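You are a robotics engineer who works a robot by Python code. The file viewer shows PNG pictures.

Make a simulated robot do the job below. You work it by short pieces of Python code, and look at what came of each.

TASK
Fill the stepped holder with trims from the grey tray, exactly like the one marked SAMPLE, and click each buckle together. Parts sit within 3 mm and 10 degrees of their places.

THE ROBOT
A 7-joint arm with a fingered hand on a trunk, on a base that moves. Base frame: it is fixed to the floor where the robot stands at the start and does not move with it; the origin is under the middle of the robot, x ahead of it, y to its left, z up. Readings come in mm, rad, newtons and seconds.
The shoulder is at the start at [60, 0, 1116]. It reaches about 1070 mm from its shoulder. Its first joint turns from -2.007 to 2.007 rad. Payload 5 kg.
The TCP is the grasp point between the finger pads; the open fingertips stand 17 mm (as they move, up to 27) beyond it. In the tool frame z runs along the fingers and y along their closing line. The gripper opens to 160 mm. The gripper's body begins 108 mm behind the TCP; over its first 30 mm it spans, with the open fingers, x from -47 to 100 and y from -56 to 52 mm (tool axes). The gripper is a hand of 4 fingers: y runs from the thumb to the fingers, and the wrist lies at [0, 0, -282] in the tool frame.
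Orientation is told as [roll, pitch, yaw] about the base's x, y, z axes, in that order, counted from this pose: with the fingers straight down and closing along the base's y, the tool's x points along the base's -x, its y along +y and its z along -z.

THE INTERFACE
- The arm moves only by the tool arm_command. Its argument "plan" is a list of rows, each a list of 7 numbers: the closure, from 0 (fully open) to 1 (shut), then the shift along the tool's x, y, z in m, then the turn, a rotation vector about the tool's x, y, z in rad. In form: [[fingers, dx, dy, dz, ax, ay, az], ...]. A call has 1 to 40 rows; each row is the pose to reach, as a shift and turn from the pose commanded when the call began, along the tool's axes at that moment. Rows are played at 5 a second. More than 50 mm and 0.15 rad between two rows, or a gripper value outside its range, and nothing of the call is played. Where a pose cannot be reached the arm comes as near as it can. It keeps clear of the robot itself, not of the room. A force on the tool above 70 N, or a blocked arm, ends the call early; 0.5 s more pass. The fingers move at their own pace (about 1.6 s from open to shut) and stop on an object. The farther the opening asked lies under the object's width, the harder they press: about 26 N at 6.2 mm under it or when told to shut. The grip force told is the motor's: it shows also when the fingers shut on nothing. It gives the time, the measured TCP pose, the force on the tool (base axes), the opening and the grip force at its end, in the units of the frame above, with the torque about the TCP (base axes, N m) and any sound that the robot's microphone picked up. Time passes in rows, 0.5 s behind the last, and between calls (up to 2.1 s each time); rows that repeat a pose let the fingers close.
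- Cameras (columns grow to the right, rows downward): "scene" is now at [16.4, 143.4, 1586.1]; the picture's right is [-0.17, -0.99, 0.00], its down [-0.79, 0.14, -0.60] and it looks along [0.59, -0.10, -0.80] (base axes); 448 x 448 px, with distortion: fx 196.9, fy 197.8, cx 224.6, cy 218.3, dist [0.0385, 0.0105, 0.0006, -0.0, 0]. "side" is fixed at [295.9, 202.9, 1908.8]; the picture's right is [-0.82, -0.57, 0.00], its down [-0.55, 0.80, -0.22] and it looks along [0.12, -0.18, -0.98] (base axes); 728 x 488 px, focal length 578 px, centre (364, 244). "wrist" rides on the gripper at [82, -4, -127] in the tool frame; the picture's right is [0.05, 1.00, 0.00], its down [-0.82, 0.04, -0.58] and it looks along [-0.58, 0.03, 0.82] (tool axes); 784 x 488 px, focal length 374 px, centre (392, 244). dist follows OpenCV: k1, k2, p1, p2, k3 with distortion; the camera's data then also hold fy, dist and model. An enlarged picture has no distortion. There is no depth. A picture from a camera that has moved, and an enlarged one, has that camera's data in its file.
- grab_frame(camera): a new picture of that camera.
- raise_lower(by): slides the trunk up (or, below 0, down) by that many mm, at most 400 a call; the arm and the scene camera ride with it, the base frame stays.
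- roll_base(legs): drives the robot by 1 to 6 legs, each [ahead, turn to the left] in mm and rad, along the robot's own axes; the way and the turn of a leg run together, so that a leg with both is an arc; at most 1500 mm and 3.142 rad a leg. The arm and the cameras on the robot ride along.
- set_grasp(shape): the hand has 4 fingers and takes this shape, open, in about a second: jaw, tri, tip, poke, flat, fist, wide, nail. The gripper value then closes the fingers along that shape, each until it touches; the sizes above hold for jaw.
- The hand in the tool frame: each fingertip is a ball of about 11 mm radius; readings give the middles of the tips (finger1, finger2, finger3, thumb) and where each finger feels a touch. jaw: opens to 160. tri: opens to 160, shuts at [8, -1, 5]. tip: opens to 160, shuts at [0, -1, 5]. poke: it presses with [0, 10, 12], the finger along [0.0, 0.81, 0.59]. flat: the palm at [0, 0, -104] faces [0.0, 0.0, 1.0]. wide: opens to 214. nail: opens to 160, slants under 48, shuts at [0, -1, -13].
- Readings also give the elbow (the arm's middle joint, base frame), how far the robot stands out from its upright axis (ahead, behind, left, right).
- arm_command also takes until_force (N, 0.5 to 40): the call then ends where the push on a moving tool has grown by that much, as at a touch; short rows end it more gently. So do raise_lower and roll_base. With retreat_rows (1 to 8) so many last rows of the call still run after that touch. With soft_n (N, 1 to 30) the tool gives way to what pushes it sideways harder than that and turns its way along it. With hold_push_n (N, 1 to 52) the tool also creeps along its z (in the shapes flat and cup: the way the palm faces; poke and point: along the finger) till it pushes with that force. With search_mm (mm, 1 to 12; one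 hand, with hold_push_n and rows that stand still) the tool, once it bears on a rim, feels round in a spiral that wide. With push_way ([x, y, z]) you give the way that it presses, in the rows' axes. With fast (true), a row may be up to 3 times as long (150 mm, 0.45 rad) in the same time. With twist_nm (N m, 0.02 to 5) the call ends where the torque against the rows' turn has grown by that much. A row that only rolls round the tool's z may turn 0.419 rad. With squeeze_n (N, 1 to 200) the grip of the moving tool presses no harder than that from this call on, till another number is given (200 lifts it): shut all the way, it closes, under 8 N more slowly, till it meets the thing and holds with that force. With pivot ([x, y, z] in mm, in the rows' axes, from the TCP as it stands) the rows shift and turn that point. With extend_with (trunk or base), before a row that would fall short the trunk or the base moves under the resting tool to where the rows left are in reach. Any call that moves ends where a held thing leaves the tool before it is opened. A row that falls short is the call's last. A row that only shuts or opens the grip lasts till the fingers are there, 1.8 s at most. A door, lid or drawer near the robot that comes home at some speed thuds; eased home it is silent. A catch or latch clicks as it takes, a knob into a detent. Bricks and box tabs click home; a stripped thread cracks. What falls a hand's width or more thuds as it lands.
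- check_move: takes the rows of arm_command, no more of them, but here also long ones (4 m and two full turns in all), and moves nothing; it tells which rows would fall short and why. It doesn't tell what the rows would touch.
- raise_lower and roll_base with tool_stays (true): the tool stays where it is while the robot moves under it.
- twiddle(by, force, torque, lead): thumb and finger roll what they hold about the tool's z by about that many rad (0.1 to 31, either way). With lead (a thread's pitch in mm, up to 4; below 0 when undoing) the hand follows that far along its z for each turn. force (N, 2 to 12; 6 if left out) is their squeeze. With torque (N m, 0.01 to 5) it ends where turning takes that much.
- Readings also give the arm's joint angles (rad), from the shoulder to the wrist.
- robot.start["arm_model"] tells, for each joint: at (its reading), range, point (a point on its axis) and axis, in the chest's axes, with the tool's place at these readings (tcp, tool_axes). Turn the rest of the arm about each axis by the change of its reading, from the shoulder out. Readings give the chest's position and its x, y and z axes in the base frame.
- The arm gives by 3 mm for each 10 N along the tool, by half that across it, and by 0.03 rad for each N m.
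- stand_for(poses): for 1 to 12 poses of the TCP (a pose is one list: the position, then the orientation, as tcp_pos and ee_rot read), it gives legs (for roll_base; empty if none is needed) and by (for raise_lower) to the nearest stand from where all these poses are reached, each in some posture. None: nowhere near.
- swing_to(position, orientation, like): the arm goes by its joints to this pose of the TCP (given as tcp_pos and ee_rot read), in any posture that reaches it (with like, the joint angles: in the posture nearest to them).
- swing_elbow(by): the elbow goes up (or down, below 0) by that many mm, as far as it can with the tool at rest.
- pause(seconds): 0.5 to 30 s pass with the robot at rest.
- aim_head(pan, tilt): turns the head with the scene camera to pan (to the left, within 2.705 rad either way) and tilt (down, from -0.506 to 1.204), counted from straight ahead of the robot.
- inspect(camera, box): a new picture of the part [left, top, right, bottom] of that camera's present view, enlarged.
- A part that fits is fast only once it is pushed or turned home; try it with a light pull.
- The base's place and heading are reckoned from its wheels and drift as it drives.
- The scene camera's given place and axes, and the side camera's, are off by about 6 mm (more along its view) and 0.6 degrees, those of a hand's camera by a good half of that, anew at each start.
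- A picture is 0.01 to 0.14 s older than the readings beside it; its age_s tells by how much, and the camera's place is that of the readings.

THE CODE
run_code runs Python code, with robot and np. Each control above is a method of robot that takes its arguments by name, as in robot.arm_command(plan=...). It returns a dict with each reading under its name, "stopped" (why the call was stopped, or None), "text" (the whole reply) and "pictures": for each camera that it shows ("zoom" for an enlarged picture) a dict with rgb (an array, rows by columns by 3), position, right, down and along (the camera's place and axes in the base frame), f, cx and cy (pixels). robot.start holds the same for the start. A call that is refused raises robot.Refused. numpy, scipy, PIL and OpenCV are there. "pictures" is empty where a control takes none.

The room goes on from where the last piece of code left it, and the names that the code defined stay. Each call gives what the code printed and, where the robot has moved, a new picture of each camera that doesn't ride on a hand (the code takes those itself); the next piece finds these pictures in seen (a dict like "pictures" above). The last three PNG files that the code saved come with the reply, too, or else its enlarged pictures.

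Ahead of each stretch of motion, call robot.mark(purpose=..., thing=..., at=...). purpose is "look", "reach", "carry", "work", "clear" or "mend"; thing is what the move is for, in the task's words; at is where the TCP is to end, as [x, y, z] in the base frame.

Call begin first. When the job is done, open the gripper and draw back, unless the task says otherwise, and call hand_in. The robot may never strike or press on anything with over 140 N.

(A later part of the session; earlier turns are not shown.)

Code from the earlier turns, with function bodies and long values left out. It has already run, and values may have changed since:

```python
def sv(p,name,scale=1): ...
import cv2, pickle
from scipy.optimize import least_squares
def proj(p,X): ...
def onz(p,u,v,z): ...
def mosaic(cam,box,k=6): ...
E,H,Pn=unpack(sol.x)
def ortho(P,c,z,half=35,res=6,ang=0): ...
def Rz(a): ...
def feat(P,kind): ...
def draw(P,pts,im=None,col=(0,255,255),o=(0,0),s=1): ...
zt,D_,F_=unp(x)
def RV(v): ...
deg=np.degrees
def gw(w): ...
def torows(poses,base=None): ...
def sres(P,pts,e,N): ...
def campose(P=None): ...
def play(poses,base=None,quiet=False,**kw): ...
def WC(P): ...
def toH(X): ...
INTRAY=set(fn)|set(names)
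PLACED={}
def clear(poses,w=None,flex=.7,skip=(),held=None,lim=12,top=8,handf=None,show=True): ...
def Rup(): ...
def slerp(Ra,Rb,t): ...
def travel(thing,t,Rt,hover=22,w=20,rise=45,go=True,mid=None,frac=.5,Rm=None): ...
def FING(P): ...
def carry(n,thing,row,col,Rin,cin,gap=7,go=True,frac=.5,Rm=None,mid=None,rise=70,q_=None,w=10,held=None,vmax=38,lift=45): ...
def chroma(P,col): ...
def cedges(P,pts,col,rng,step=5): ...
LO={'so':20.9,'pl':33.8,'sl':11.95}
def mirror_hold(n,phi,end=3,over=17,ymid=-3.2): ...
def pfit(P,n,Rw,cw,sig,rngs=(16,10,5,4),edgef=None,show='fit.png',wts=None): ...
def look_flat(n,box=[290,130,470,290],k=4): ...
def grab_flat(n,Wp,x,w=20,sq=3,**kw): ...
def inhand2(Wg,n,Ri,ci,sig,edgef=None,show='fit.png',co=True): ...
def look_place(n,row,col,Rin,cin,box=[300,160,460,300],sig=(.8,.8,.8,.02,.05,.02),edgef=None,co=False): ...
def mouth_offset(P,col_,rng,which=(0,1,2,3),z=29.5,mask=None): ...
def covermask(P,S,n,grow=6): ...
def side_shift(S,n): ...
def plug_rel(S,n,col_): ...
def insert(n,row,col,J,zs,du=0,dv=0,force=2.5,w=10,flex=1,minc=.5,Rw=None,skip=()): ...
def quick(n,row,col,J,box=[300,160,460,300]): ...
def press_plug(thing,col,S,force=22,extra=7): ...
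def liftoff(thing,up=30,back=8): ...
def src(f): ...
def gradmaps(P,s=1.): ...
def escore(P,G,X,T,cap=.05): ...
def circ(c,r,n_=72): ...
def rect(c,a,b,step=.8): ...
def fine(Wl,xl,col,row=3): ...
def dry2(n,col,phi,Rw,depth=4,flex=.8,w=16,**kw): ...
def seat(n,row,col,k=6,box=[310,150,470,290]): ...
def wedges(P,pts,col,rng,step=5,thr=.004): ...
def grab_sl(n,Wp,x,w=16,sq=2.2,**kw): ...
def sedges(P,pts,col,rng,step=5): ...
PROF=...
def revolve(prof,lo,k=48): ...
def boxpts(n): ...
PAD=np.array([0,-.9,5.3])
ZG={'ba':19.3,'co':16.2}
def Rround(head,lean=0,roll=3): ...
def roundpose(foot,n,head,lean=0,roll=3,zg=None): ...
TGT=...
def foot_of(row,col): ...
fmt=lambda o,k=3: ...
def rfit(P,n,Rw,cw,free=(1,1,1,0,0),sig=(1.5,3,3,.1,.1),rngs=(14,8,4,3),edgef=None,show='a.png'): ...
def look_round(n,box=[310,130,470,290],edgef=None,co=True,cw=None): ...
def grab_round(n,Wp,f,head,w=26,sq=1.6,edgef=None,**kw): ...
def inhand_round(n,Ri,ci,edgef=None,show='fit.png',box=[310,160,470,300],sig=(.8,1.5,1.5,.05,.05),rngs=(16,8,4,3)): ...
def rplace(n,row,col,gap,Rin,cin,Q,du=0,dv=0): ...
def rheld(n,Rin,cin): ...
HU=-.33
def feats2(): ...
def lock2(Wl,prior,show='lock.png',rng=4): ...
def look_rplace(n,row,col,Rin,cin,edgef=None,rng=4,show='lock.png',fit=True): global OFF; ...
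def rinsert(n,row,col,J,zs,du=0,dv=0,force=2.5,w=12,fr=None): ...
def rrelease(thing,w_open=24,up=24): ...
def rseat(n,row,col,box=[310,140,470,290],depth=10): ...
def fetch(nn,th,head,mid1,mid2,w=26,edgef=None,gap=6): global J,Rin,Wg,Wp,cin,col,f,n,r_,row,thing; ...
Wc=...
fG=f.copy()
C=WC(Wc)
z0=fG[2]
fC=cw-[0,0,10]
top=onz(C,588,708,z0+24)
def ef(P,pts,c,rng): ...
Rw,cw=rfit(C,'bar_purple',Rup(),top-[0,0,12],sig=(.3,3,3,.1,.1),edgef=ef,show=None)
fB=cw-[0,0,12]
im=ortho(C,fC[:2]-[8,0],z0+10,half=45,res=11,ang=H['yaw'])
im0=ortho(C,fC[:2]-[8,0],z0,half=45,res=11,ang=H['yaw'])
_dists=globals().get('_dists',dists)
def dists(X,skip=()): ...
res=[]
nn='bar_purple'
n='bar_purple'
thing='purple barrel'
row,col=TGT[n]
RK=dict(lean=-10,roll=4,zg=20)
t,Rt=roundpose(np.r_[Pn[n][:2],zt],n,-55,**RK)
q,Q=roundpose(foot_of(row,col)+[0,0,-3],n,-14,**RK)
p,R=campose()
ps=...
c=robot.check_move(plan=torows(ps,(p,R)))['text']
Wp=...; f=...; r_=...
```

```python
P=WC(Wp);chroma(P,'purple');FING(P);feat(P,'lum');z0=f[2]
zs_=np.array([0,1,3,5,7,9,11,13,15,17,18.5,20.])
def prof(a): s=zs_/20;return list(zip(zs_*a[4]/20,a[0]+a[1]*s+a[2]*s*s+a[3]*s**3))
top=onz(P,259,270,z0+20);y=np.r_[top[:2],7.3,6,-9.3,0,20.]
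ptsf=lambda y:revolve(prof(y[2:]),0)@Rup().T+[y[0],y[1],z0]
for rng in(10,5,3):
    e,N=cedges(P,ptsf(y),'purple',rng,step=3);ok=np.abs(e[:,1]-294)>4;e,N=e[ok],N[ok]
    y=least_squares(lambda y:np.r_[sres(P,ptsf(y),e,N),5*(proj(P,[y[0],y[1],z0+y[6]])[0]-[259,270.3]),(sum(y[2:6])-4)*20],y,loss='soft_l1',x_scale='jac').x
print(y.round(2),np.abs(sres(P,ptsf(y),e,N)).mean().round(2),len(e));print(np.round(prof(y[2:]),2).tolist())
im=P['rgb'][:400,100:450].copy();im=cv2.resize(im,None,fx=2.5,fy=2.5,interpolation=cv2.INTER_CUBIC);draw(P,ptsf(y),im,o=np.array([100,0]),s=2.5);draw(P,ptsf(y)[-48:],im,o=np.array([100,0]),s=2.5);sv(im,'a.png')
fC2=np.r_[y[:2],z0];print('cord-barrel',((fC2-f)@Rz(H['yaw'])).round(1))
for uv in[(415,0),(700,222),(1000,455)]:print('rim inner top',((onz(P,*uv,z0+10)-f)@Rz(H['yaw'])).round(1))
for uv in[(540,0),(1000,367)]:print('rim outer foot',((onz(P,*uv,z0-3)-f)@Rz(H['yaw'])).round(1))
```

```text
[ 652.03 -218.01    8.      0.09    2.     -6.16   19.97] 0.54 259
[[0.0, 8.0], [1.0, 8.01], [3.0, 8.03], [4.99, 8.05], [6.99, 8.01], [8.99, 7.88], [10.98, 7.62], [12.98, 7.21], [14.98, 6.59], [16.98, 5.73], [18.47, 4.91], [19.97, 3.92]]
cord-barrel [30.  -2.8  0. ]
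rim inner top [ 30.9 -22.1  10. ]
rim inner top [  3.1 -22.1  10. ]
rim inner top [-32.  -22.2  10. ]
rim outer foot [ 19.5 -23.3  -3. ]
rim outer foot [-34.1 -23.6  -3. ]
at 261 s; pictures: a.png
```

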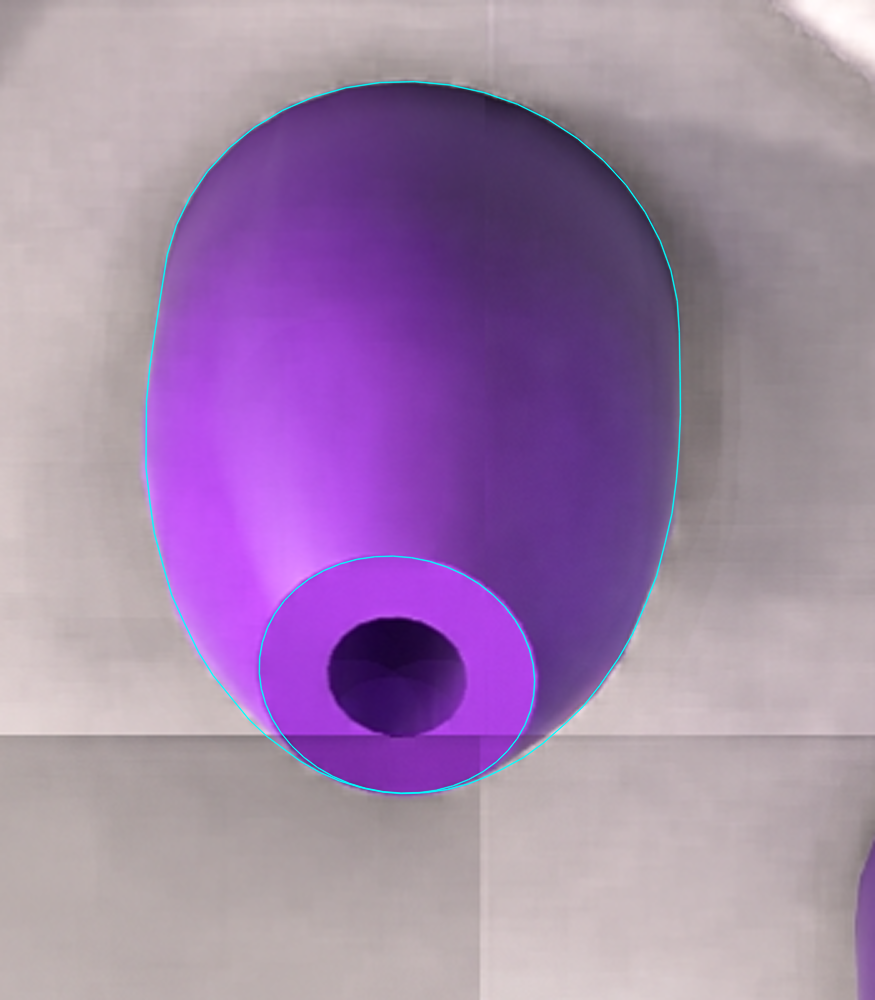

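```python
PROF['co']=[(round(float(a*20/19.97),2),round(float(b),2)) for a,b in prof(y[2:])]
Pn['bar_purple'][:2]=Pn['cord_purple'][:2]+(f-fC2)[:2]
for hd in(-57,-55,-53):
    t,Rt=roundpose(np.r_[Pn[n][:2],zt],n,hd,**RK);print(hd,end='');clear([(t+[0,0,z],Rt,1) for z in(0,5)],w=21.5,flex=0,skip=(n,'table'),top=4)
HEAD=-55;p,R=campose(Wp);t,Rt=roundpose(f,n,HEAD,**RK);t2=t+[0,0,8];g=gw(21.5)
r_=play([(p+(t2-p)*[a,a,b],slerp(R,Rt,a),g) for a,b in[(.7,.2),(1,.55),(1,.85),(1,1)]],(p,R))
def bedges(P,pts,c,rng):
    e,N=cedges(P,pts,c,rng);return e,N
Wp,f=look_round(n,box=[300,110,480,290],co=False,cw=f+[0,0,12]);p,R=campose(Wp);t,Rt=roundpose(f,n,HEAD,**RK);print('to go',(t-p).round(2),'tool',((t-p)@R).round(2))
```

```text
-57  clear: thumb/cord_purple 1.0@0, finger/rim_r 2.8@0, nails/rim_r 3.2@0, nails/trayfloor 3.6@0
-55  clear: thumb/cord_purple 1.8@0, finger/rim_r 2.4@0, nails/rim_r 2.7@0, nails/trayfloor 3.6@0
-53  clear: finger/rim_r 2.1@0, nails/rim_r 2.2@0, thumb/cord_purple 2.5@0, nails/trayfloor 3.6@0
time_s: 262.3 | tcp_pos: [625.1, -214.6, 896.2] | ee_rot: [0.07, -0.166, 2.171] | wrist_force: [0.2, -0.7, 0.4] | ft_torque: [0.0, 0.01, -0.01] | width: 22.2 | grip_force: 0.1 | fingertips: [[29.1, 123.1, -14.1], [-0.4, 20.5, 7.7], [-29.8, 121.7, -12.0], [-0.6, -24.5, 3.7]] | joint angles: [1.004, 1.148, 1.162, 1.361, 2.74, -1.717, 0.089] | joints allow a turn about the tool's z of: [2.967, -4.014]
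   rows 4 miss [ 2.72 -0.2  -0.22] [-0.36 -0.3   0.09] stopped None
rfit n 188 med 0.25 p90 0.52 shift [ 0.68 -0.61 -1.32] []
  foot [ 623.57 -214.03  863.83] from map [-0.3   1.05 -0.71]
to go [-0.89  0.78 -8.36] tool [ 0.25 -0.29  8.43]
at 262 s; pictures: scene, side, a.png
```

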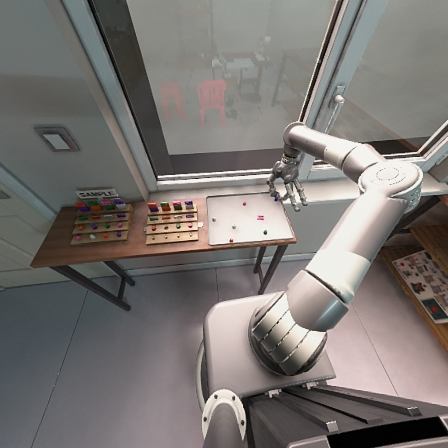

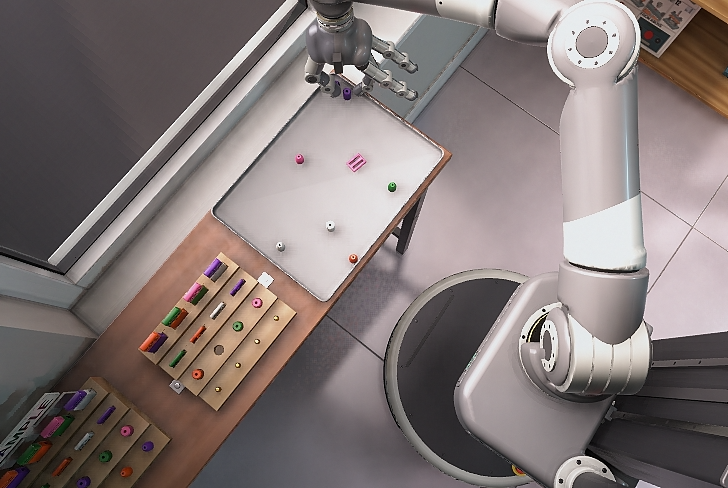

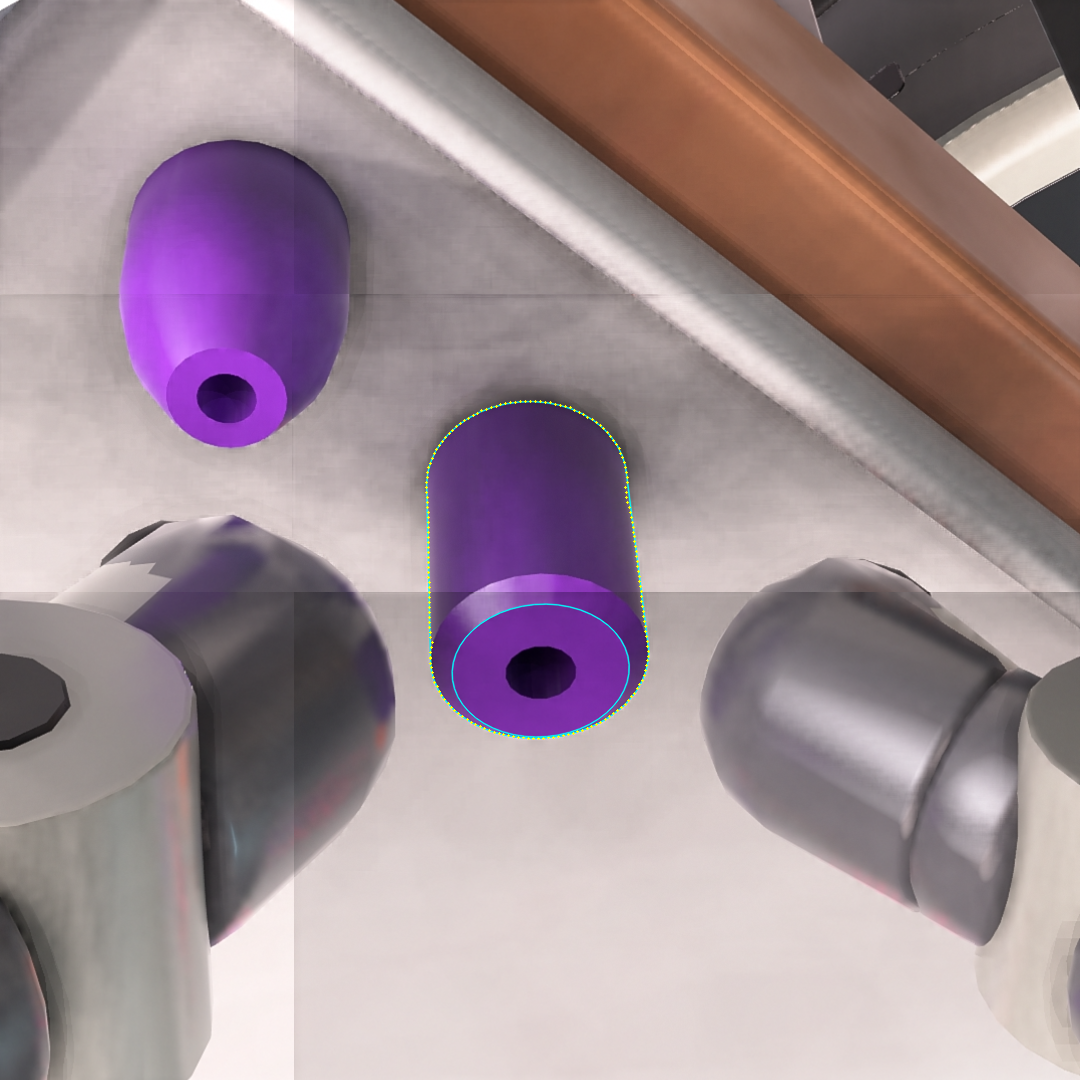

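```python
def grab_last(n,Wp,f,head,w,sq=1.6,edgef=None,**kw):
    p,R=campose(Wp);t,Rt=roundpose(f,n,head,**kw);t=t+(Rt-R)@PAD;g=gw(w)
    ps=[(p+(t-p)*[a,a,b],R,g) for a,b in[(1,.35),(1,.75),(1,1)]]+[(t,R,g),(t,R,1.)]
    r_=play(ps,(p,R),squeeze_n=sq)
    Ri,ci=R.T@Rup(),(f+[0,0,LO[n[:2]]]-t)@R
    tc=r_.get('touch');ok=bool(tc and tc[1] and tc[3])
    if ok: ci[1]+=(tc[1][1]+tc[3][1])/2-PAD[1]
    Rin,cin,Wg=inhand_round(n,Ri,ci,edgef=edgef,show='g.png',box=[300,130,480,300]);print('  off plan',(cin-ci).round(2),'touch' if ok else 'NO TOUCH');return Rin,cin,Wg,ok
Rin,cin,Wg,ok=grab_last(n,Wp,f,HEAD,21.5,**RK)
if ok:
    q_=rplace(n,row,col,6,Rin,cin,Rround(-11,-10,4),du=HU)
    r_=carry(n,thing,row,col,Rin,cin,q_=q_,mid=[535,70,970],held=rheld(n,Rin,cin),w=12,lift=42,vmax=42)
    if r_: J=look_rplace(n,row,col,Rin,cin)
```

```text
time_s: 264.1 | tcp_pos: [624.4, -214.3, 889.8] | ee_rot: [0.07, -0.166, 2.171] | wrist_force: [0.3, 0.6, 0.4] | mean force: [0.16, 0.36, 0.57] | ft_torque: [0.01, -0.04, 0.01] | width: 10.7 | grip_force: 1.6 | fingertips: [[29.5, 119.9, -11.7], [-0.2, 16.6, 7.7], [-29.9, 118.5, -9.0], [0.9, -20.4, 4.2]] | touch: [-, [-0.1, 6.9, 6.2], -, [1.3, -9.3, 5.1]] | joint angles: [1.004, 1.157, 1.157, 1.367, 2.726, -1.702, 0.086] | joints allow a turn about the tool's z of: [2.967, -4.014]
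   rows 5 miss [0.77 0.76 0.69] [-0.05  0.06  0.04] stopped None
rfit n 132 med 0.24 p90 0.94 shift [-0.77  0.41  0.27] [0.8 0.7]
  off plan [-0.36 -0.1   0.84] touch
  clear: > 12
   17 every row is in reach
time_s: 268.0 | tcp_pos: [527.7, 312.6, 915.7] | ee_rot: [0.068, -0.18, 2.939] | wrist_force: [-0.4, -0.2, -0.1] | ft_torque: [-0.01, -0.01, 0.02] | width: 11.7 | grip_force: 0.8 | fingertips: [[29.6, 116.9, -9.9], [-0.2, 16.6, 7.7], [-30.6, 117.9, -8.8], [0.9, -20.4, 4.2]] | touch: [-, [0.0, 5.4, 6.5], -, [1.4, -8.7, 5.2]] | joint angles: [0.18, 1.11, 1.251, 1.532, 2.744, -1.681, 0.309] | joints allow a turn about the tool's z of: [2.793, -4.189]
   rows 17 miss [-0.79 -0.2  -1.63] [0.23 0.3  0.07] stopped None
lock2 n 375 score 0.77 off [-1.7   1.74  0.28]
rfit n 135 med 0.25 p90 0.51 shift [ 0.22 -0.19 -0.19] [ 0.3 -0.1]
foot off place (u,v,z) [-1.25 -0.73  3.86] top leans to (u,v) deg [1.2 1. ]
at 268 s; pictures: scene, side, g.png, lock.png, fit.png
```

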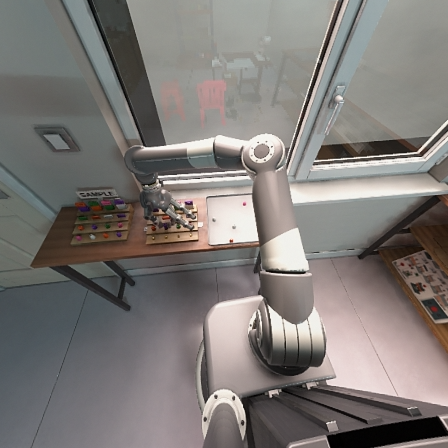

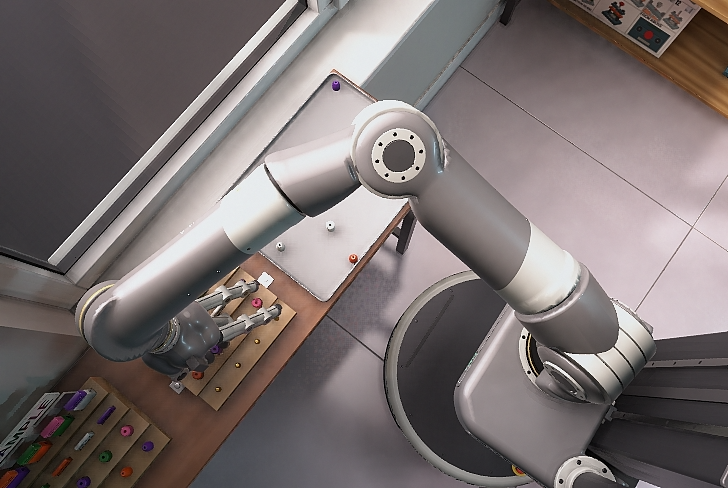

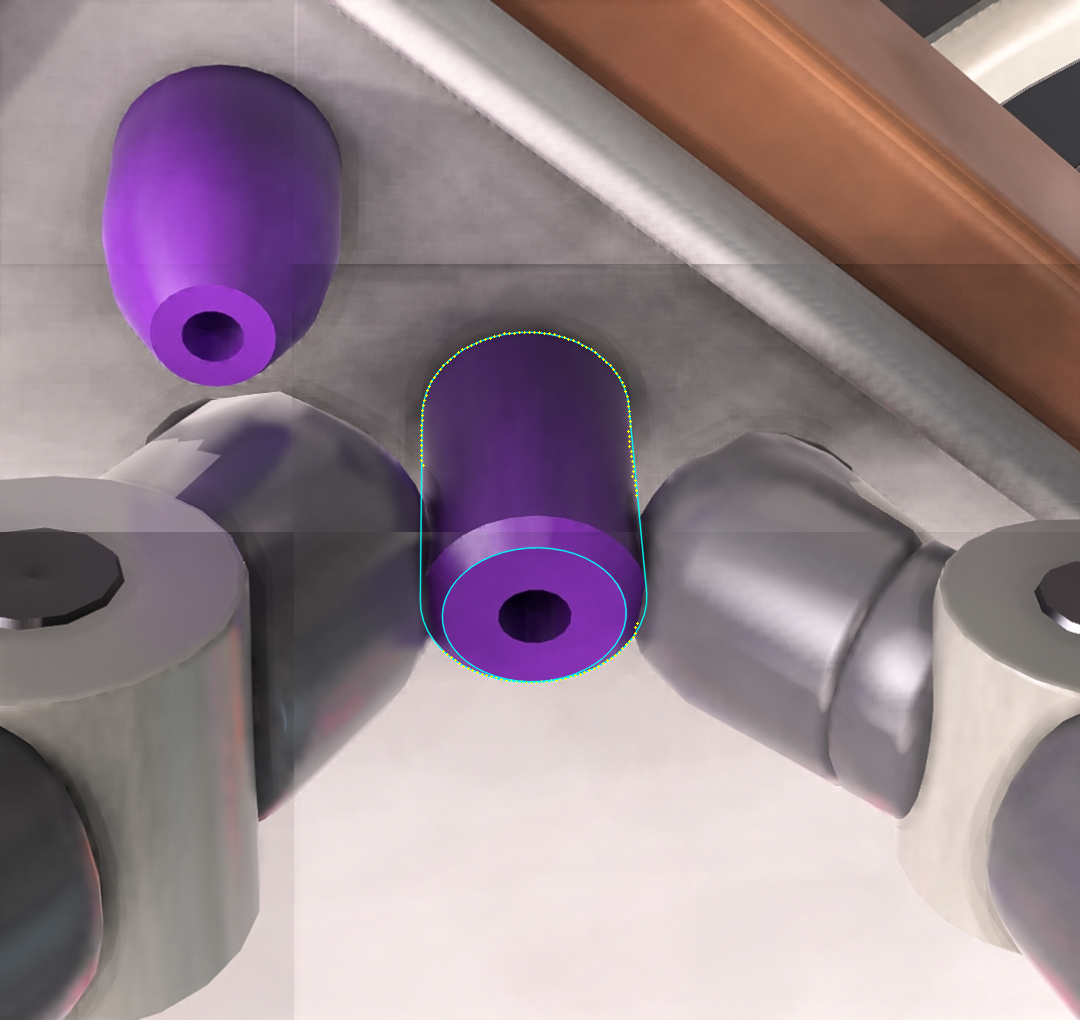

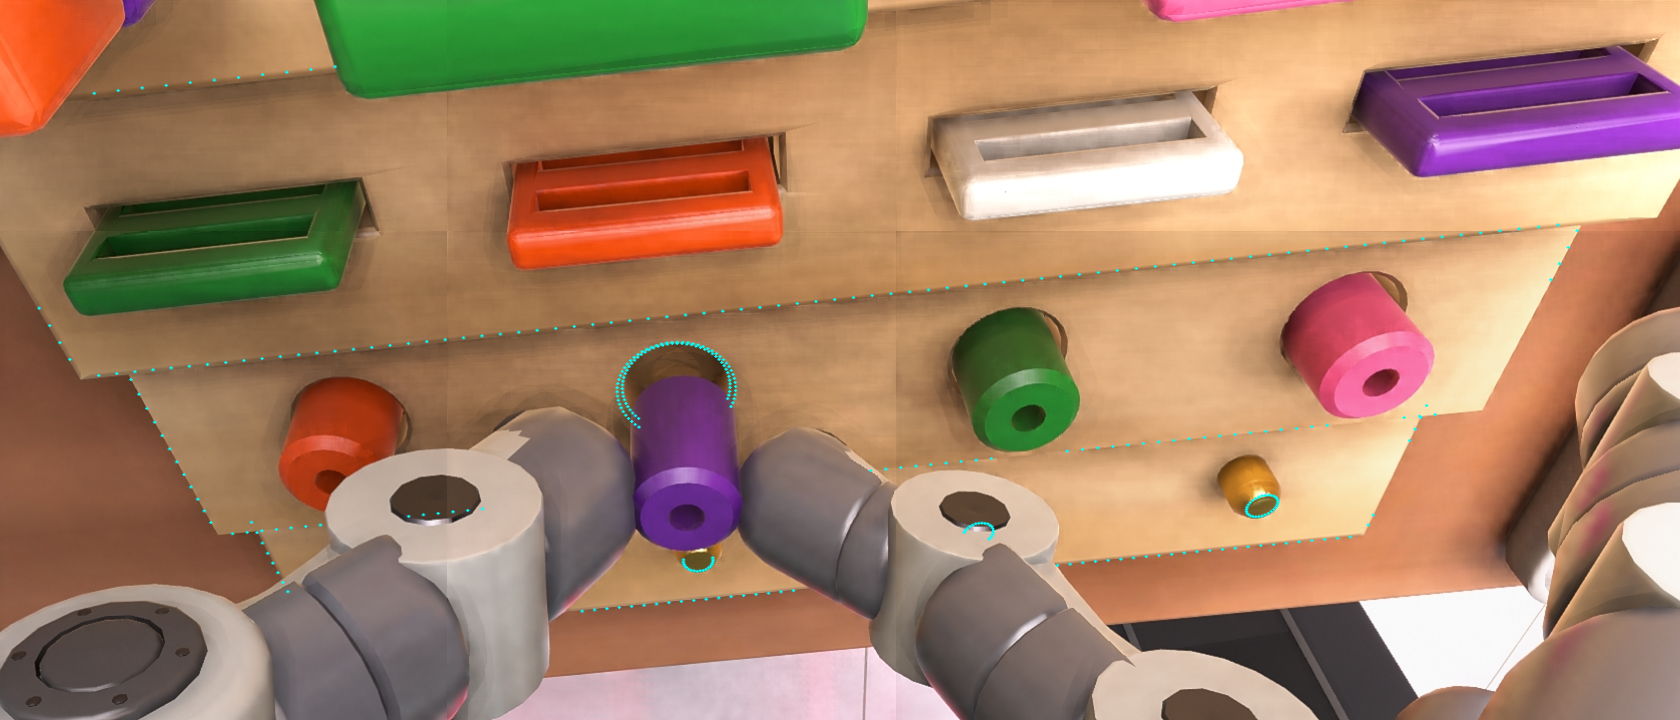

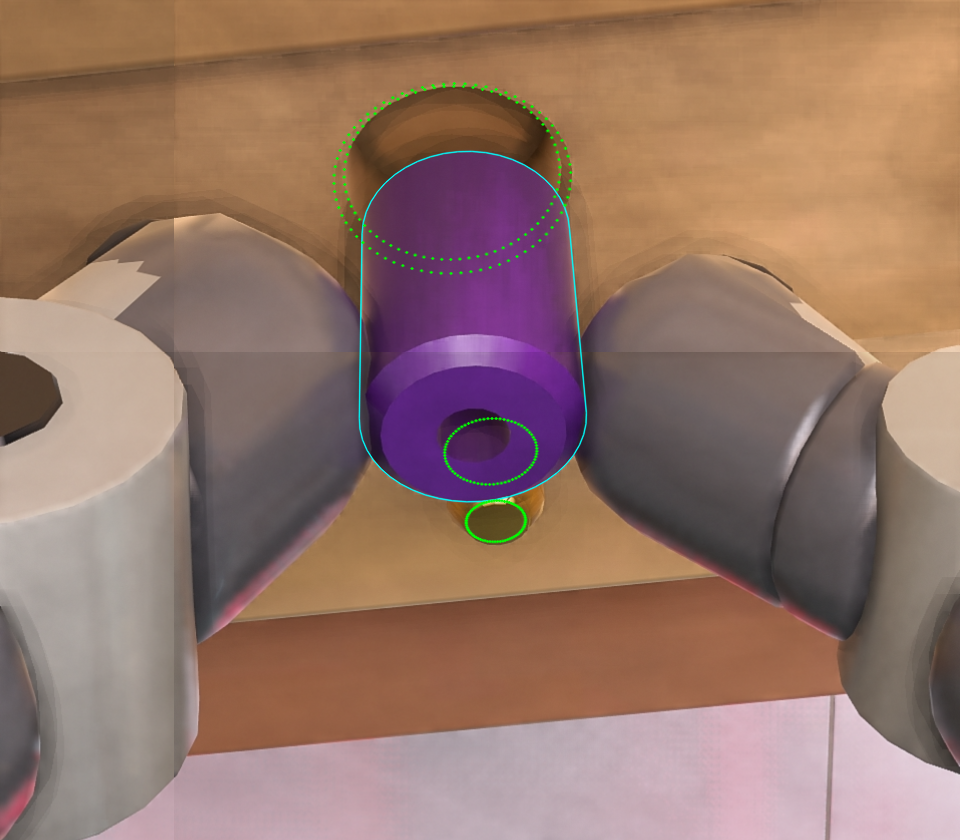

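```python
r_=rinsert(n,row,col,J,[2.2,.4,-1.4,-2.7,-3.5],du=-.55,dv=-.1)
M=look_rplace(n,row,col,J['Rin'],J['cin'],show=None,rng=2.5,fit=False)
```

```text
clear: nails/step3 1.1@4, thumb/step3 4.3@4, finger/step3 6.9@4, thumb/step2 7.0@4
time_s: 269.2 | tcp_pos: [527.6, 314.4, 909.0] | ee_rot: [0.068, -0.18, 2.939] | wrist_force: [-0.1, -0.9, -0.1] | ft_torque: [0.04, 0.01, 0.01] | width: 11.7 | grip_force: 1.6 | fingertips: [[29.6, 116.9, -9.9], [-0.2, 16.6, 7.7], [-30.6, 117.9, -8.8], [0.9, -20.4, 4.2]] | touch: [-, [-0.2, 5.7, 5.7], -, [0.7, -8.6, 5.4]] | joint angles: [0.176, 1.119, 1.244, 1.531, 2.73, -1.67, 0.305] | joints allow a turn about the tool's z of: [2.793, -4.189]
   rows 5 miss [-0.28  4.12  0.47] [ 0.02 -0.05  0.1 ] stopped None
lock2 n 334 score 0.83 off [0.65 1.72 0.05]
foot off place (u,v,z) [-0.23 -0.01 -2.93] top leans to (u,v) deg [1.2 1. ]
at 269 s; pictures: scene, side, fit.png
```

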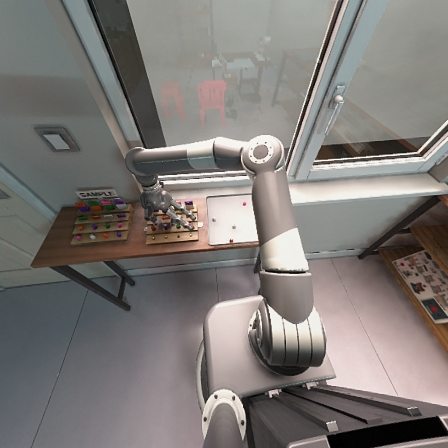

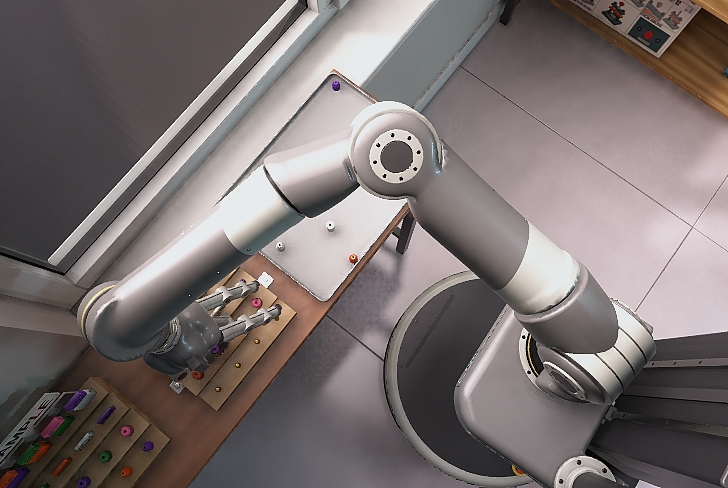

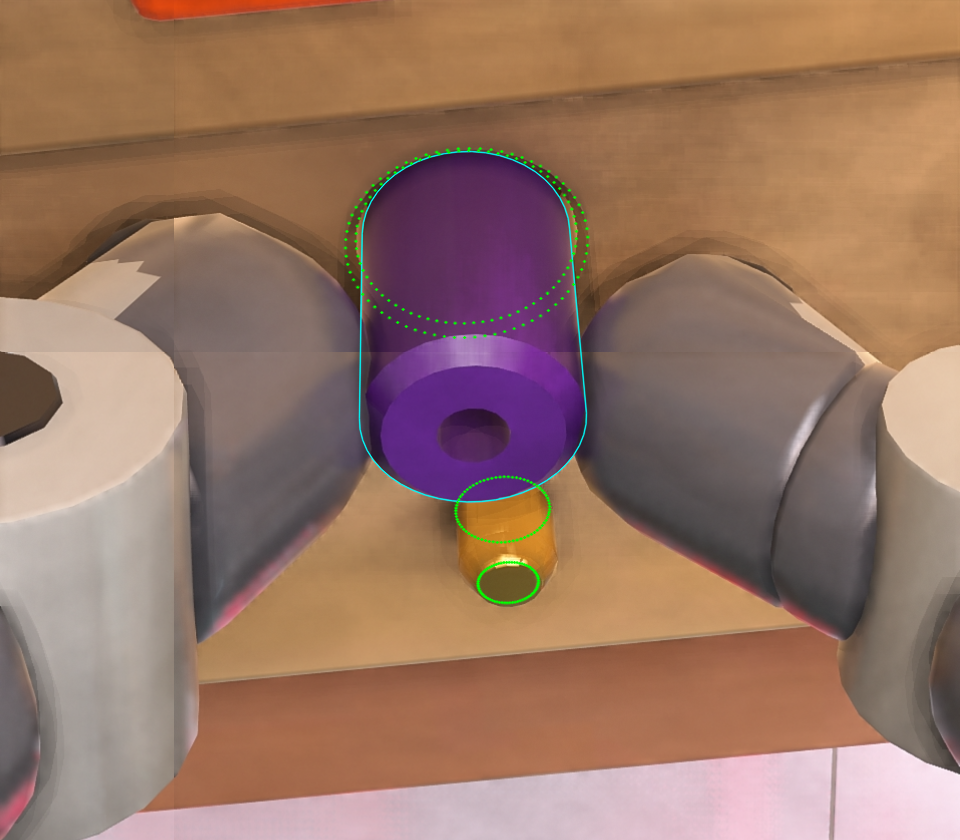

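```python
PLACED[n]=(row,col);r_=rrelease(thing,w_open=22);print(r_.get('heard'));rseat(n,row,col)
for nn in('cord_pink','cord_white','cord_orange','cord_purple'):
    res=[]
    for head in range(-90,91,6):
      for lean in(-10,0,10):
        t,Rt=roundpose(np.r_[Pn[nn][:2],zt],nn,head,lean,3,zg=16.4)
        o=clear([(t,Rt,1)],w=20,flex=0,skip=(nn,'table','trayfloor'),show=False)+clear([(t,Rt,1)],w=11,flex=.6,skip=(nn,'table','trayfloor'),show=False);o.sort(key=lambda a:a[1][0])
        res.append((min(o[0][1][0],6) if o else 6,-abs(head+10)-abs(lean)*2,head,lean,fmt(o,3)))
    res.sort(reverse=True);print(nn,toH(Pn[nn])[0].round(1))
    for r in res[:4]+[a for a in res if a[3]==0][:3]:print('  ',round(r[0],1),r[2:])
```

```text
rows 4 miss [ 0.14  0.44 -1.15] [ 0.05 -0.05  0.02] stopped None
None
lock2 n 344 score 0.81 off [-0.23  3.02  0.18]
cord_pink [  97.4 -334.9  883.9]
   6 (-12, 0, '')
   6 (-6, 0, '')
   6 (-18, 0, '')
   6 (0, 0, '')
   6 (-12, 0, '')
   6 (-6, 0, '')
   6 (-18, 0, '')
cord_white [  16.4 -182.2  883.9]
   6 (-60, 0, 'thumb/rim_l 7.3 thumb/rim_l 9.7 nails/rim_l 11.3')
   6 (-66, 0, 'thumb/rim_l 9.2 thumb/rim_l 11.2')
   6 (-72, 0, 'thumb/rim_l 11.2')
   6 (54, 0, 'thumb/rim_l 7.6 thumb/rim_l 10.0 nails/rim_l 11.6')
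   6 (-60, 0, 'thumb/rim_l 7.3 thumb/rim_l 9.7 nails/rim_l 11.3')
   6 (-66, 0, 'thumb/rim_l 9.2 thumb/rim_l 11.2')
   6 (-72, 0, 'thumb/rim_l 11.2')
cord_orange [-102.4 -246.9  883.9]
   1.3 (-6, 0, 'thumb/rim_f 1.3 thumb/rim_f 1.4 finger/rim_f 1.9')
   1.1 (-6, 10, 'thumb/rim_f 1.1 thumb/rim_f 1.2 finger/rim_f 1.9')
   0.7 (-6, -10, 'nails/rim_f 0.7 nails/rim_f 0.9 thumb/rim_f 1.5')
   0.1 (-12, 10, 'finger/rim_f 0.1 finger/rim_f 0.5 thumb/rim_f 2.8')
   1.3 (-6, 0, 'thumb/rim_f 1.3 thumb/rim_f 1.4 finger/rim_f 1.9')
   0.0 (-12, 0, 'finger/rim_f 0.0 finger/rim_f 0.4 nails/rim_f 0.6')
   -0.6 (0, 0, 'thumb/rim_f -0.6 thumb/rim_f -0.3 nails/rim_f 2.2')
cord_purple [ 137.8 -496.3  883.9]
   -3.4 (60, 0, 'finger/rim_b -3.4 idle-/mullion -2.1 finger/rim_b -1.4')
   -3.4 (60, 10, 'finger/rim_b -3.4 nails/rim_b -2.1 finger/rim_b -1.4')
   -3.4 (-48, 0, 'thumb/rim_b -3.4 finger/rim_r -3.2 nails/rim_r -2.6')
   -3.6 (-48, -10, 'thumb/rim_b -3.6 finger/rim_r -3.2 finger/rim_r -1.7')
   -3.4 (60, 0, 'finger/rim_b -3.4 idle-/mullion -2.1 finger/rim_b -1.4')
   -3.4 (-48, 0, 'thumb/rim_b -3.4 finger/rim_r -3.2 nails/rim_r -2.6')
   -3.7 (-42, 0, 'finger/rim_r -3.7 nails/rim_r -3.6 finger/rim_r -2.5')
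at 271 s; pictures: scene, side, seat.png
```

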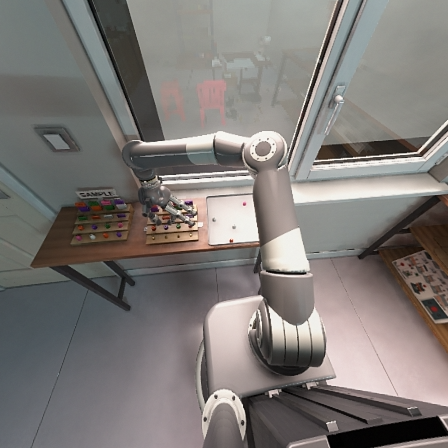

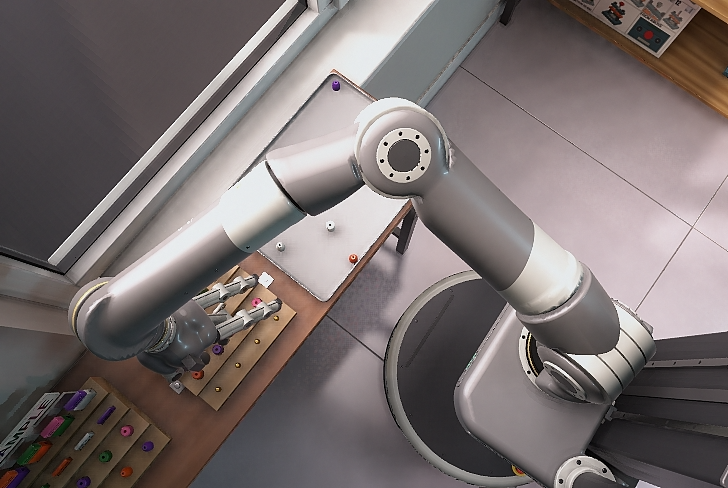

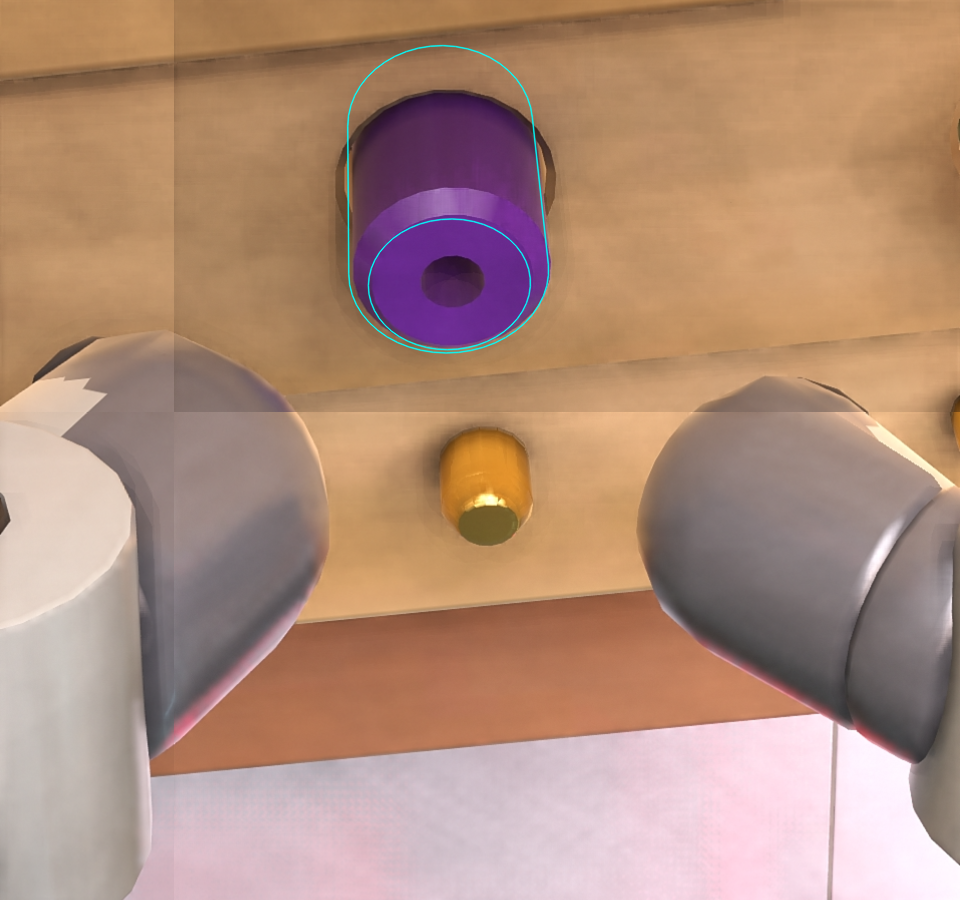

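```python
n='cord_pink';thing='pink cord end';row,col=TGT[n];HEAD=-10;ZG['co']=15.8
t,Rt=roundpose(np.r_[Pn[n][:2],zt],n,HEAD)
r_=travel(thing,t,Rt,w=24,hover=21,mid=[540,110,965])
if r_:
    Wp,f=look_round(n);e,N=rfit.last
    if len(e)>110 and np.abs(f-np.r_[Pn[n][:2],zt]).max()<4.5:
        Rin,cin,Wg,ok=grab_round(n,Wp,f,HEAD,w=24);print(cin)
```

```text
clear: > 12
   12 every row is in reach
time_s: 274.0 | tcp_pos: [624.8, -55.8, 908.6] | ee_rot: [0.056, 0.003, 2.968] | wrist_force: [0.3, -0.1, -0.4] | ft_torque: [0.0, 0.01, -0.01] | width: 21.3 | grip_force: 0.1 | fingertips: [[29.8, 125.3, -14.9], [-0.1, 22.1, 6.9], [-30.4, 124.4, -15.0], [-0.3, -25.5, 4.6]] | joint angles: [0.922, 1.173, 1.391, 1.703, 2.419, -1.674, -0.18] | joints allow a turn about the tool's z of: [3.665, -3.491]
   rows 12 miss [1.65 0.95 1.92] [-0.24 -0.13  0.05] stopped None
rfit n 140 med 0.26 p90 1.3 shift [-1.88 -0.13  1.04] []
  foot [621.57 -55.45 862.66] from map [-1.68  0.69 -1.88]
time_s: 276.3 | tcp_pos: [624.4, -55.6, 883.3] | ee_rot: [0.053, 0.005, 2.969] | wrist_force: [-0.1, 0.1, 1.7] | mean force: [0.1, 0.47, 2.92] | ft_torque: [0.04, -0.02, 0.02] | width: 10.2 | grip_force: 1.5 | fingertips: [[30.4, 119.6, -10.8], [0.4, 14.9, 6.3], [-30.1, 121.2, -10.9], [0.3, -18.9, 4.5]] | touch: [-, [0.5, 6.0, 7.9], -, [-2.1, -16.4, 13.8]] | joint angles: [0.918, 1.204, 1.363, 1.721, 2.365, -1.63, -0.182] | joints allow a turn about the tool's z of: [3.665, -3.491]
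   rows 6 miss [ 2.93  0.46 -0.5 ] [-0.09 -0.28  0.11] stopped None
rfit n 71 med 0.92 p90 1.85 shift [-0.24 -2.78  0.7 ] [7.  5.8]
  off plan [-0.39  2.83  0.39] touch
[-0.386 -2.678 11.481]
at 276 s; pictures: scene, side, a.png, g.png
```

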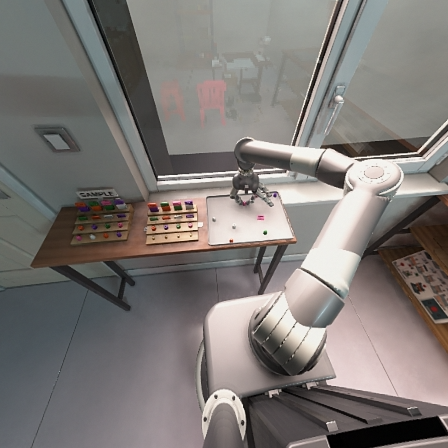

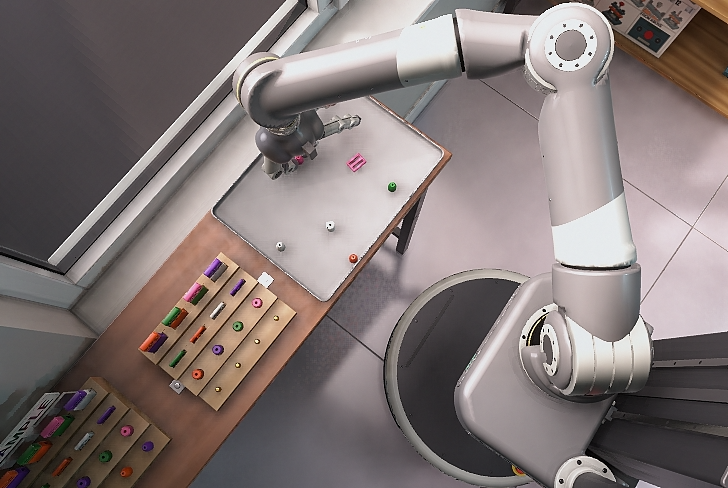

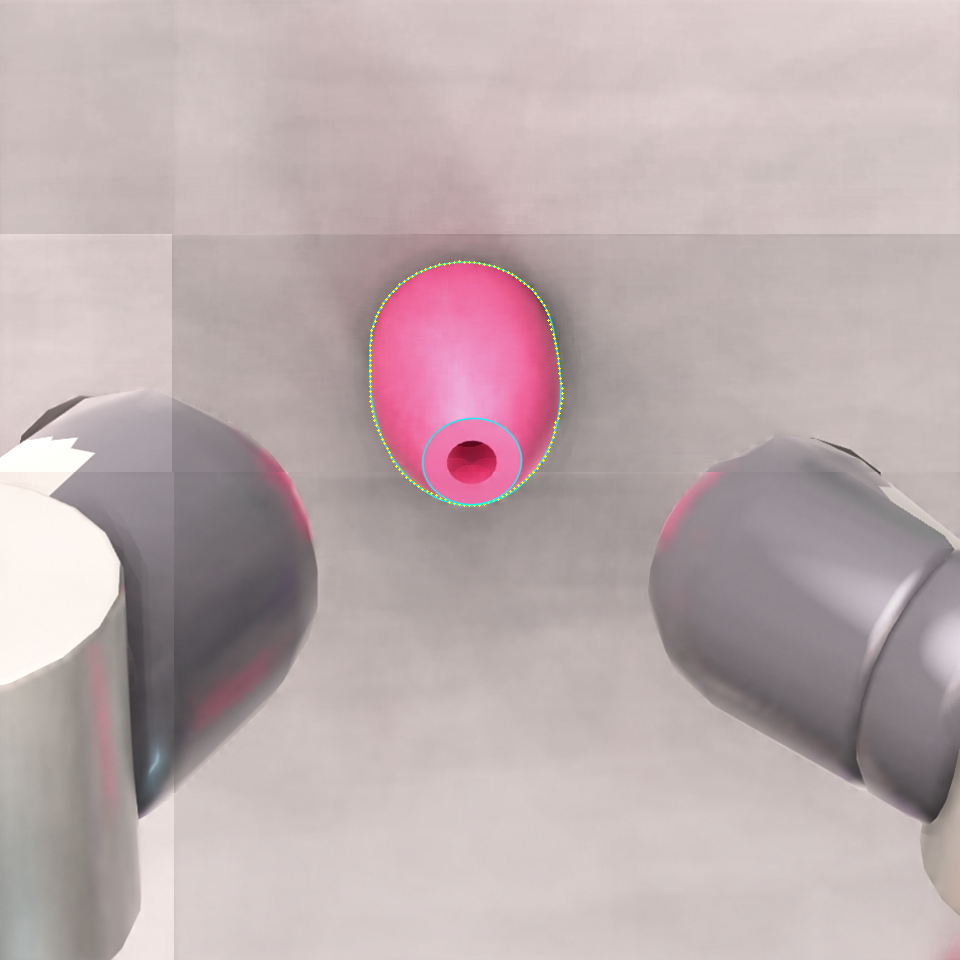

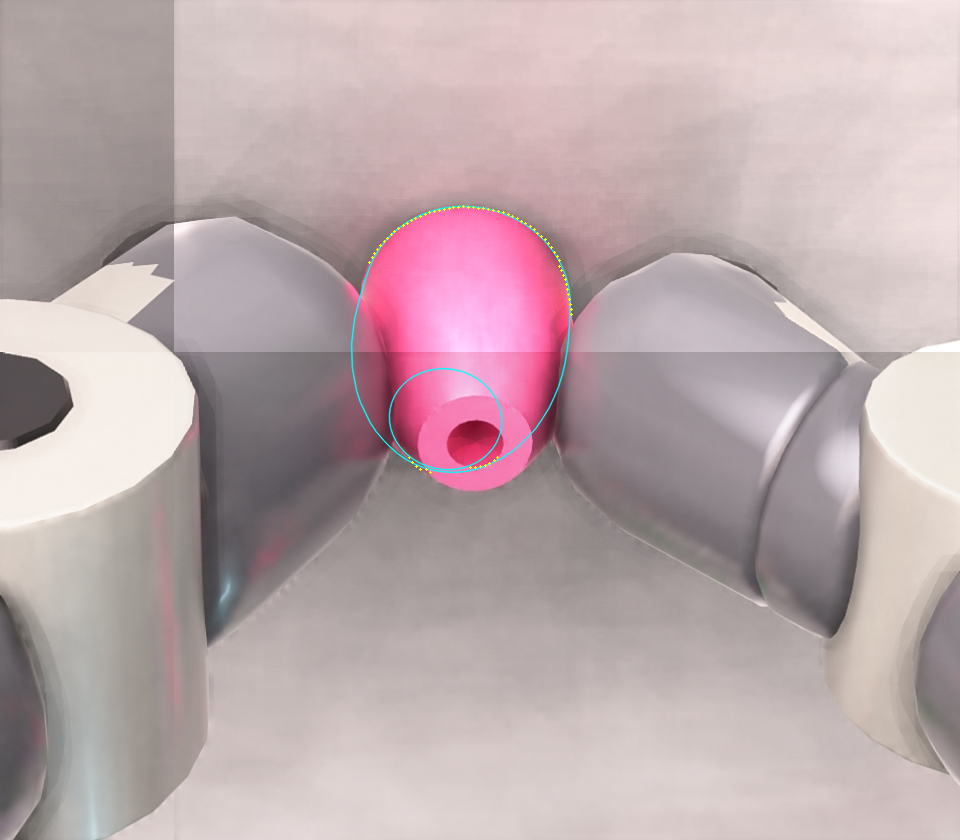

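```python
def cordfit(P,n,Rw,cw,free=(1,1,1,1,1),sig=(.8,2,2,.06,.06),edgef=None,show='fit.png',srch=3.):
    """cord end from its bore, its top face and its outline"""
    col=n.split('_')[1];chroma(P,col);FING(P);feat(P,'lum');B=boxpts(n);edgef=edgef or cedges;fr=np.array(free,bool);sg=np.array(sig)[fr]
    def rings(R_,c_):
        a=np.linspace(0,2*np.pi,40,endpoint=False);d=np.c_[0*a,np.cos(a),np.sin(a)]@R_.T;T=np.c_[0*a,-np.sin(a),np.cos(a)]@R_.T;top=c_+R_[:,0]*10
        return np.vstack([top+d*2.0,top+d*3.95]),np.vstack([T,T]),np.vstack([d,d])
    G=gradmaps(P,2.);g=np.arange(-srch,srch+.01,.15);X,T,D=rings(Rw,cw)
    _,a,b=max((escore(P,G,(X+Rw[:,1]*a+Rw[:,2]*b),T,.04)@np.r_[np.ones(40),.5*np.ones(40)],a,b) for a in g for b in g);cw=cw+Rw[:,1]*a+Rw[:,2]*b
    def pose(y):
        x=np.zeros(5);x[fr]=y;R_=Rw@RV(np.r_[0,x[3:]]);return R_,cw+Rw@x[:3]+(Rw[:,0]-R_[:,0])*10
    y=np.zeros(fr.sum());G=gradmaps(P,1.)
    for rng in(14,8,4,3):
        R_,c_=pose(y);e,N=edgef(P,B@R_.T+c_,col,rng);X,T,D=rings(R_,c_);ts=np.arange(-.3,.301,.02)
        S=np.array([escore(P,G,X+D*t,T,1.) for t in ts]);k=S.argmax(0);ok=(k>0)&(k<len(ts)-1)&(S.max(0)>.02);E=proj(P,X+D*ts[k][:,None]);tg=proj(P,X+T*.1)-proj(P,X);nr=np.c_[tg[:,1],-tg[:,0]];nr/=np.linalg.norm(nr,axis=1)[:,None]
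        def raw(y):
            R_,c_=pose(y);return np.r_[sres(P,B@R_.T+c_,e,N) if len(e) else [],((proj(P,rings(R_,c_)[0])-E)*nr).sum(1)[ok]]
        def res(y):
            r=raw(y);return np.r_[np.sign(r)*np.sqrt(2*(np.sqrt(1+r*r)-1) if rng>6 else np.log1p(r*r)),y/sg*2]
        y=least_squares(res,y,x_scale='jac').x
    r=raw(y);R_,c_=pose(y);print('cordfit n',len(e),ok.sum(),'med',np.median(np.abs(r)).round(2),'p90',np.percentile(np.abs(r),90).round(2),'start',round(a,2),round(b,2),'shift',y[:3].round(2),deg(y[3:]).round(1))
    if show:
        im=P['rgb'].copy();draw(P,B@R_.T+c_,im);X=rings(R_,c_)[0];draw(P,X[:40],im);draw(P,X[40:],im)
        for q in e:cv2.circle(im,tuple(np.round(q).astype(int)),1,(255,255,0),-1)
        sv(im,show)
    rfit.last=(e,N);return R_,c_
_inhand_round=globals().get('_inhand_round',inhand_round)
def inhand_round(n,Ri,ci,edgef=None,show='fit.png',box=[310,160,470,300],**kw):
    if n[:2]!='co': return _inhand_round(n,Ri,ci,edgef=edgef,show=show,box=box,**kw)
    Wg=mosaic('wrist',box,k=6);p2,R2=campose(Wg);Rw,cw=cordfit(WC(Wg),n,R2@Ri,p2+R2@ci,edgef=edgef,show=show);return R2.T@Rw,(cw-p2)@R2,Wg
t,Rt=roundpose(f,n,HEAD);Ri,ci=Rt.T@Rup(),(f+[0,0,10]-t)@Rt
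Rin,cin,Wg=inhand_round(n,Ri,ci,show='g.png');print(ci.round(2),cin.round(2))
p,R=campose();robot.mark(purpose='carry',thing=thing,at=list(map(float,foot_of(row,col)+[0,0,22])))
r_=play([(p+[0,0,2],R,1.),(p+[0,0,6],R,1.)],(p,R))
Rin2,cin2,Wg=inhand_round(n,Rin,cin);print(cin2.round(2))
```

```text
cordfit n 93 78 med 0.51 p90 1.27 start 0.6 0.75 shift [ 0.01 -0.02  0.08] [ 0.2 -0.2]
[-0.   -1.2  11.09] [-0.92 -1.73 11.05]
time_s: 277.0 | tcp_pos: [622.8, -53.7, 889.3] | ee_rot: [0.054, 0.004, 2.969] | wrist_force: [-0.4, 0.7, -0.1] | ft_torque: [0.01, 0.0, 0.02] | width: 10.2 | grip_force: 1.6 | fingertips: [[29.8, 117.7, -9.1], [0.4, 14.9, 6.3], [-29.5, 119.4, -10.0], [0.3, -18.9, 4.5]] | touch: [-, [0.9, 5.9, 7.9], -, [0.3, -9.5, 7.1]] | joint angles: [0.916, 1.194, 1.365, 1.719, 2.375, -1.634, -0.182] | joints allow a turn about the tool's z of: [3.665, -3.491]
   rows 2 miss [ 0.52  2.69 -1.17] [-0.13 -0.04 -0.02] stopped None
cordfit n 92 77 med 0.53 p90 1.23 start -0.0 -0.0 shift [ 0.07  0.05 -0.06] [0. 0.]
[-0.87 -1.77 10.98]
at 277 s; pictures: scene, side, g.png, fit.png
```

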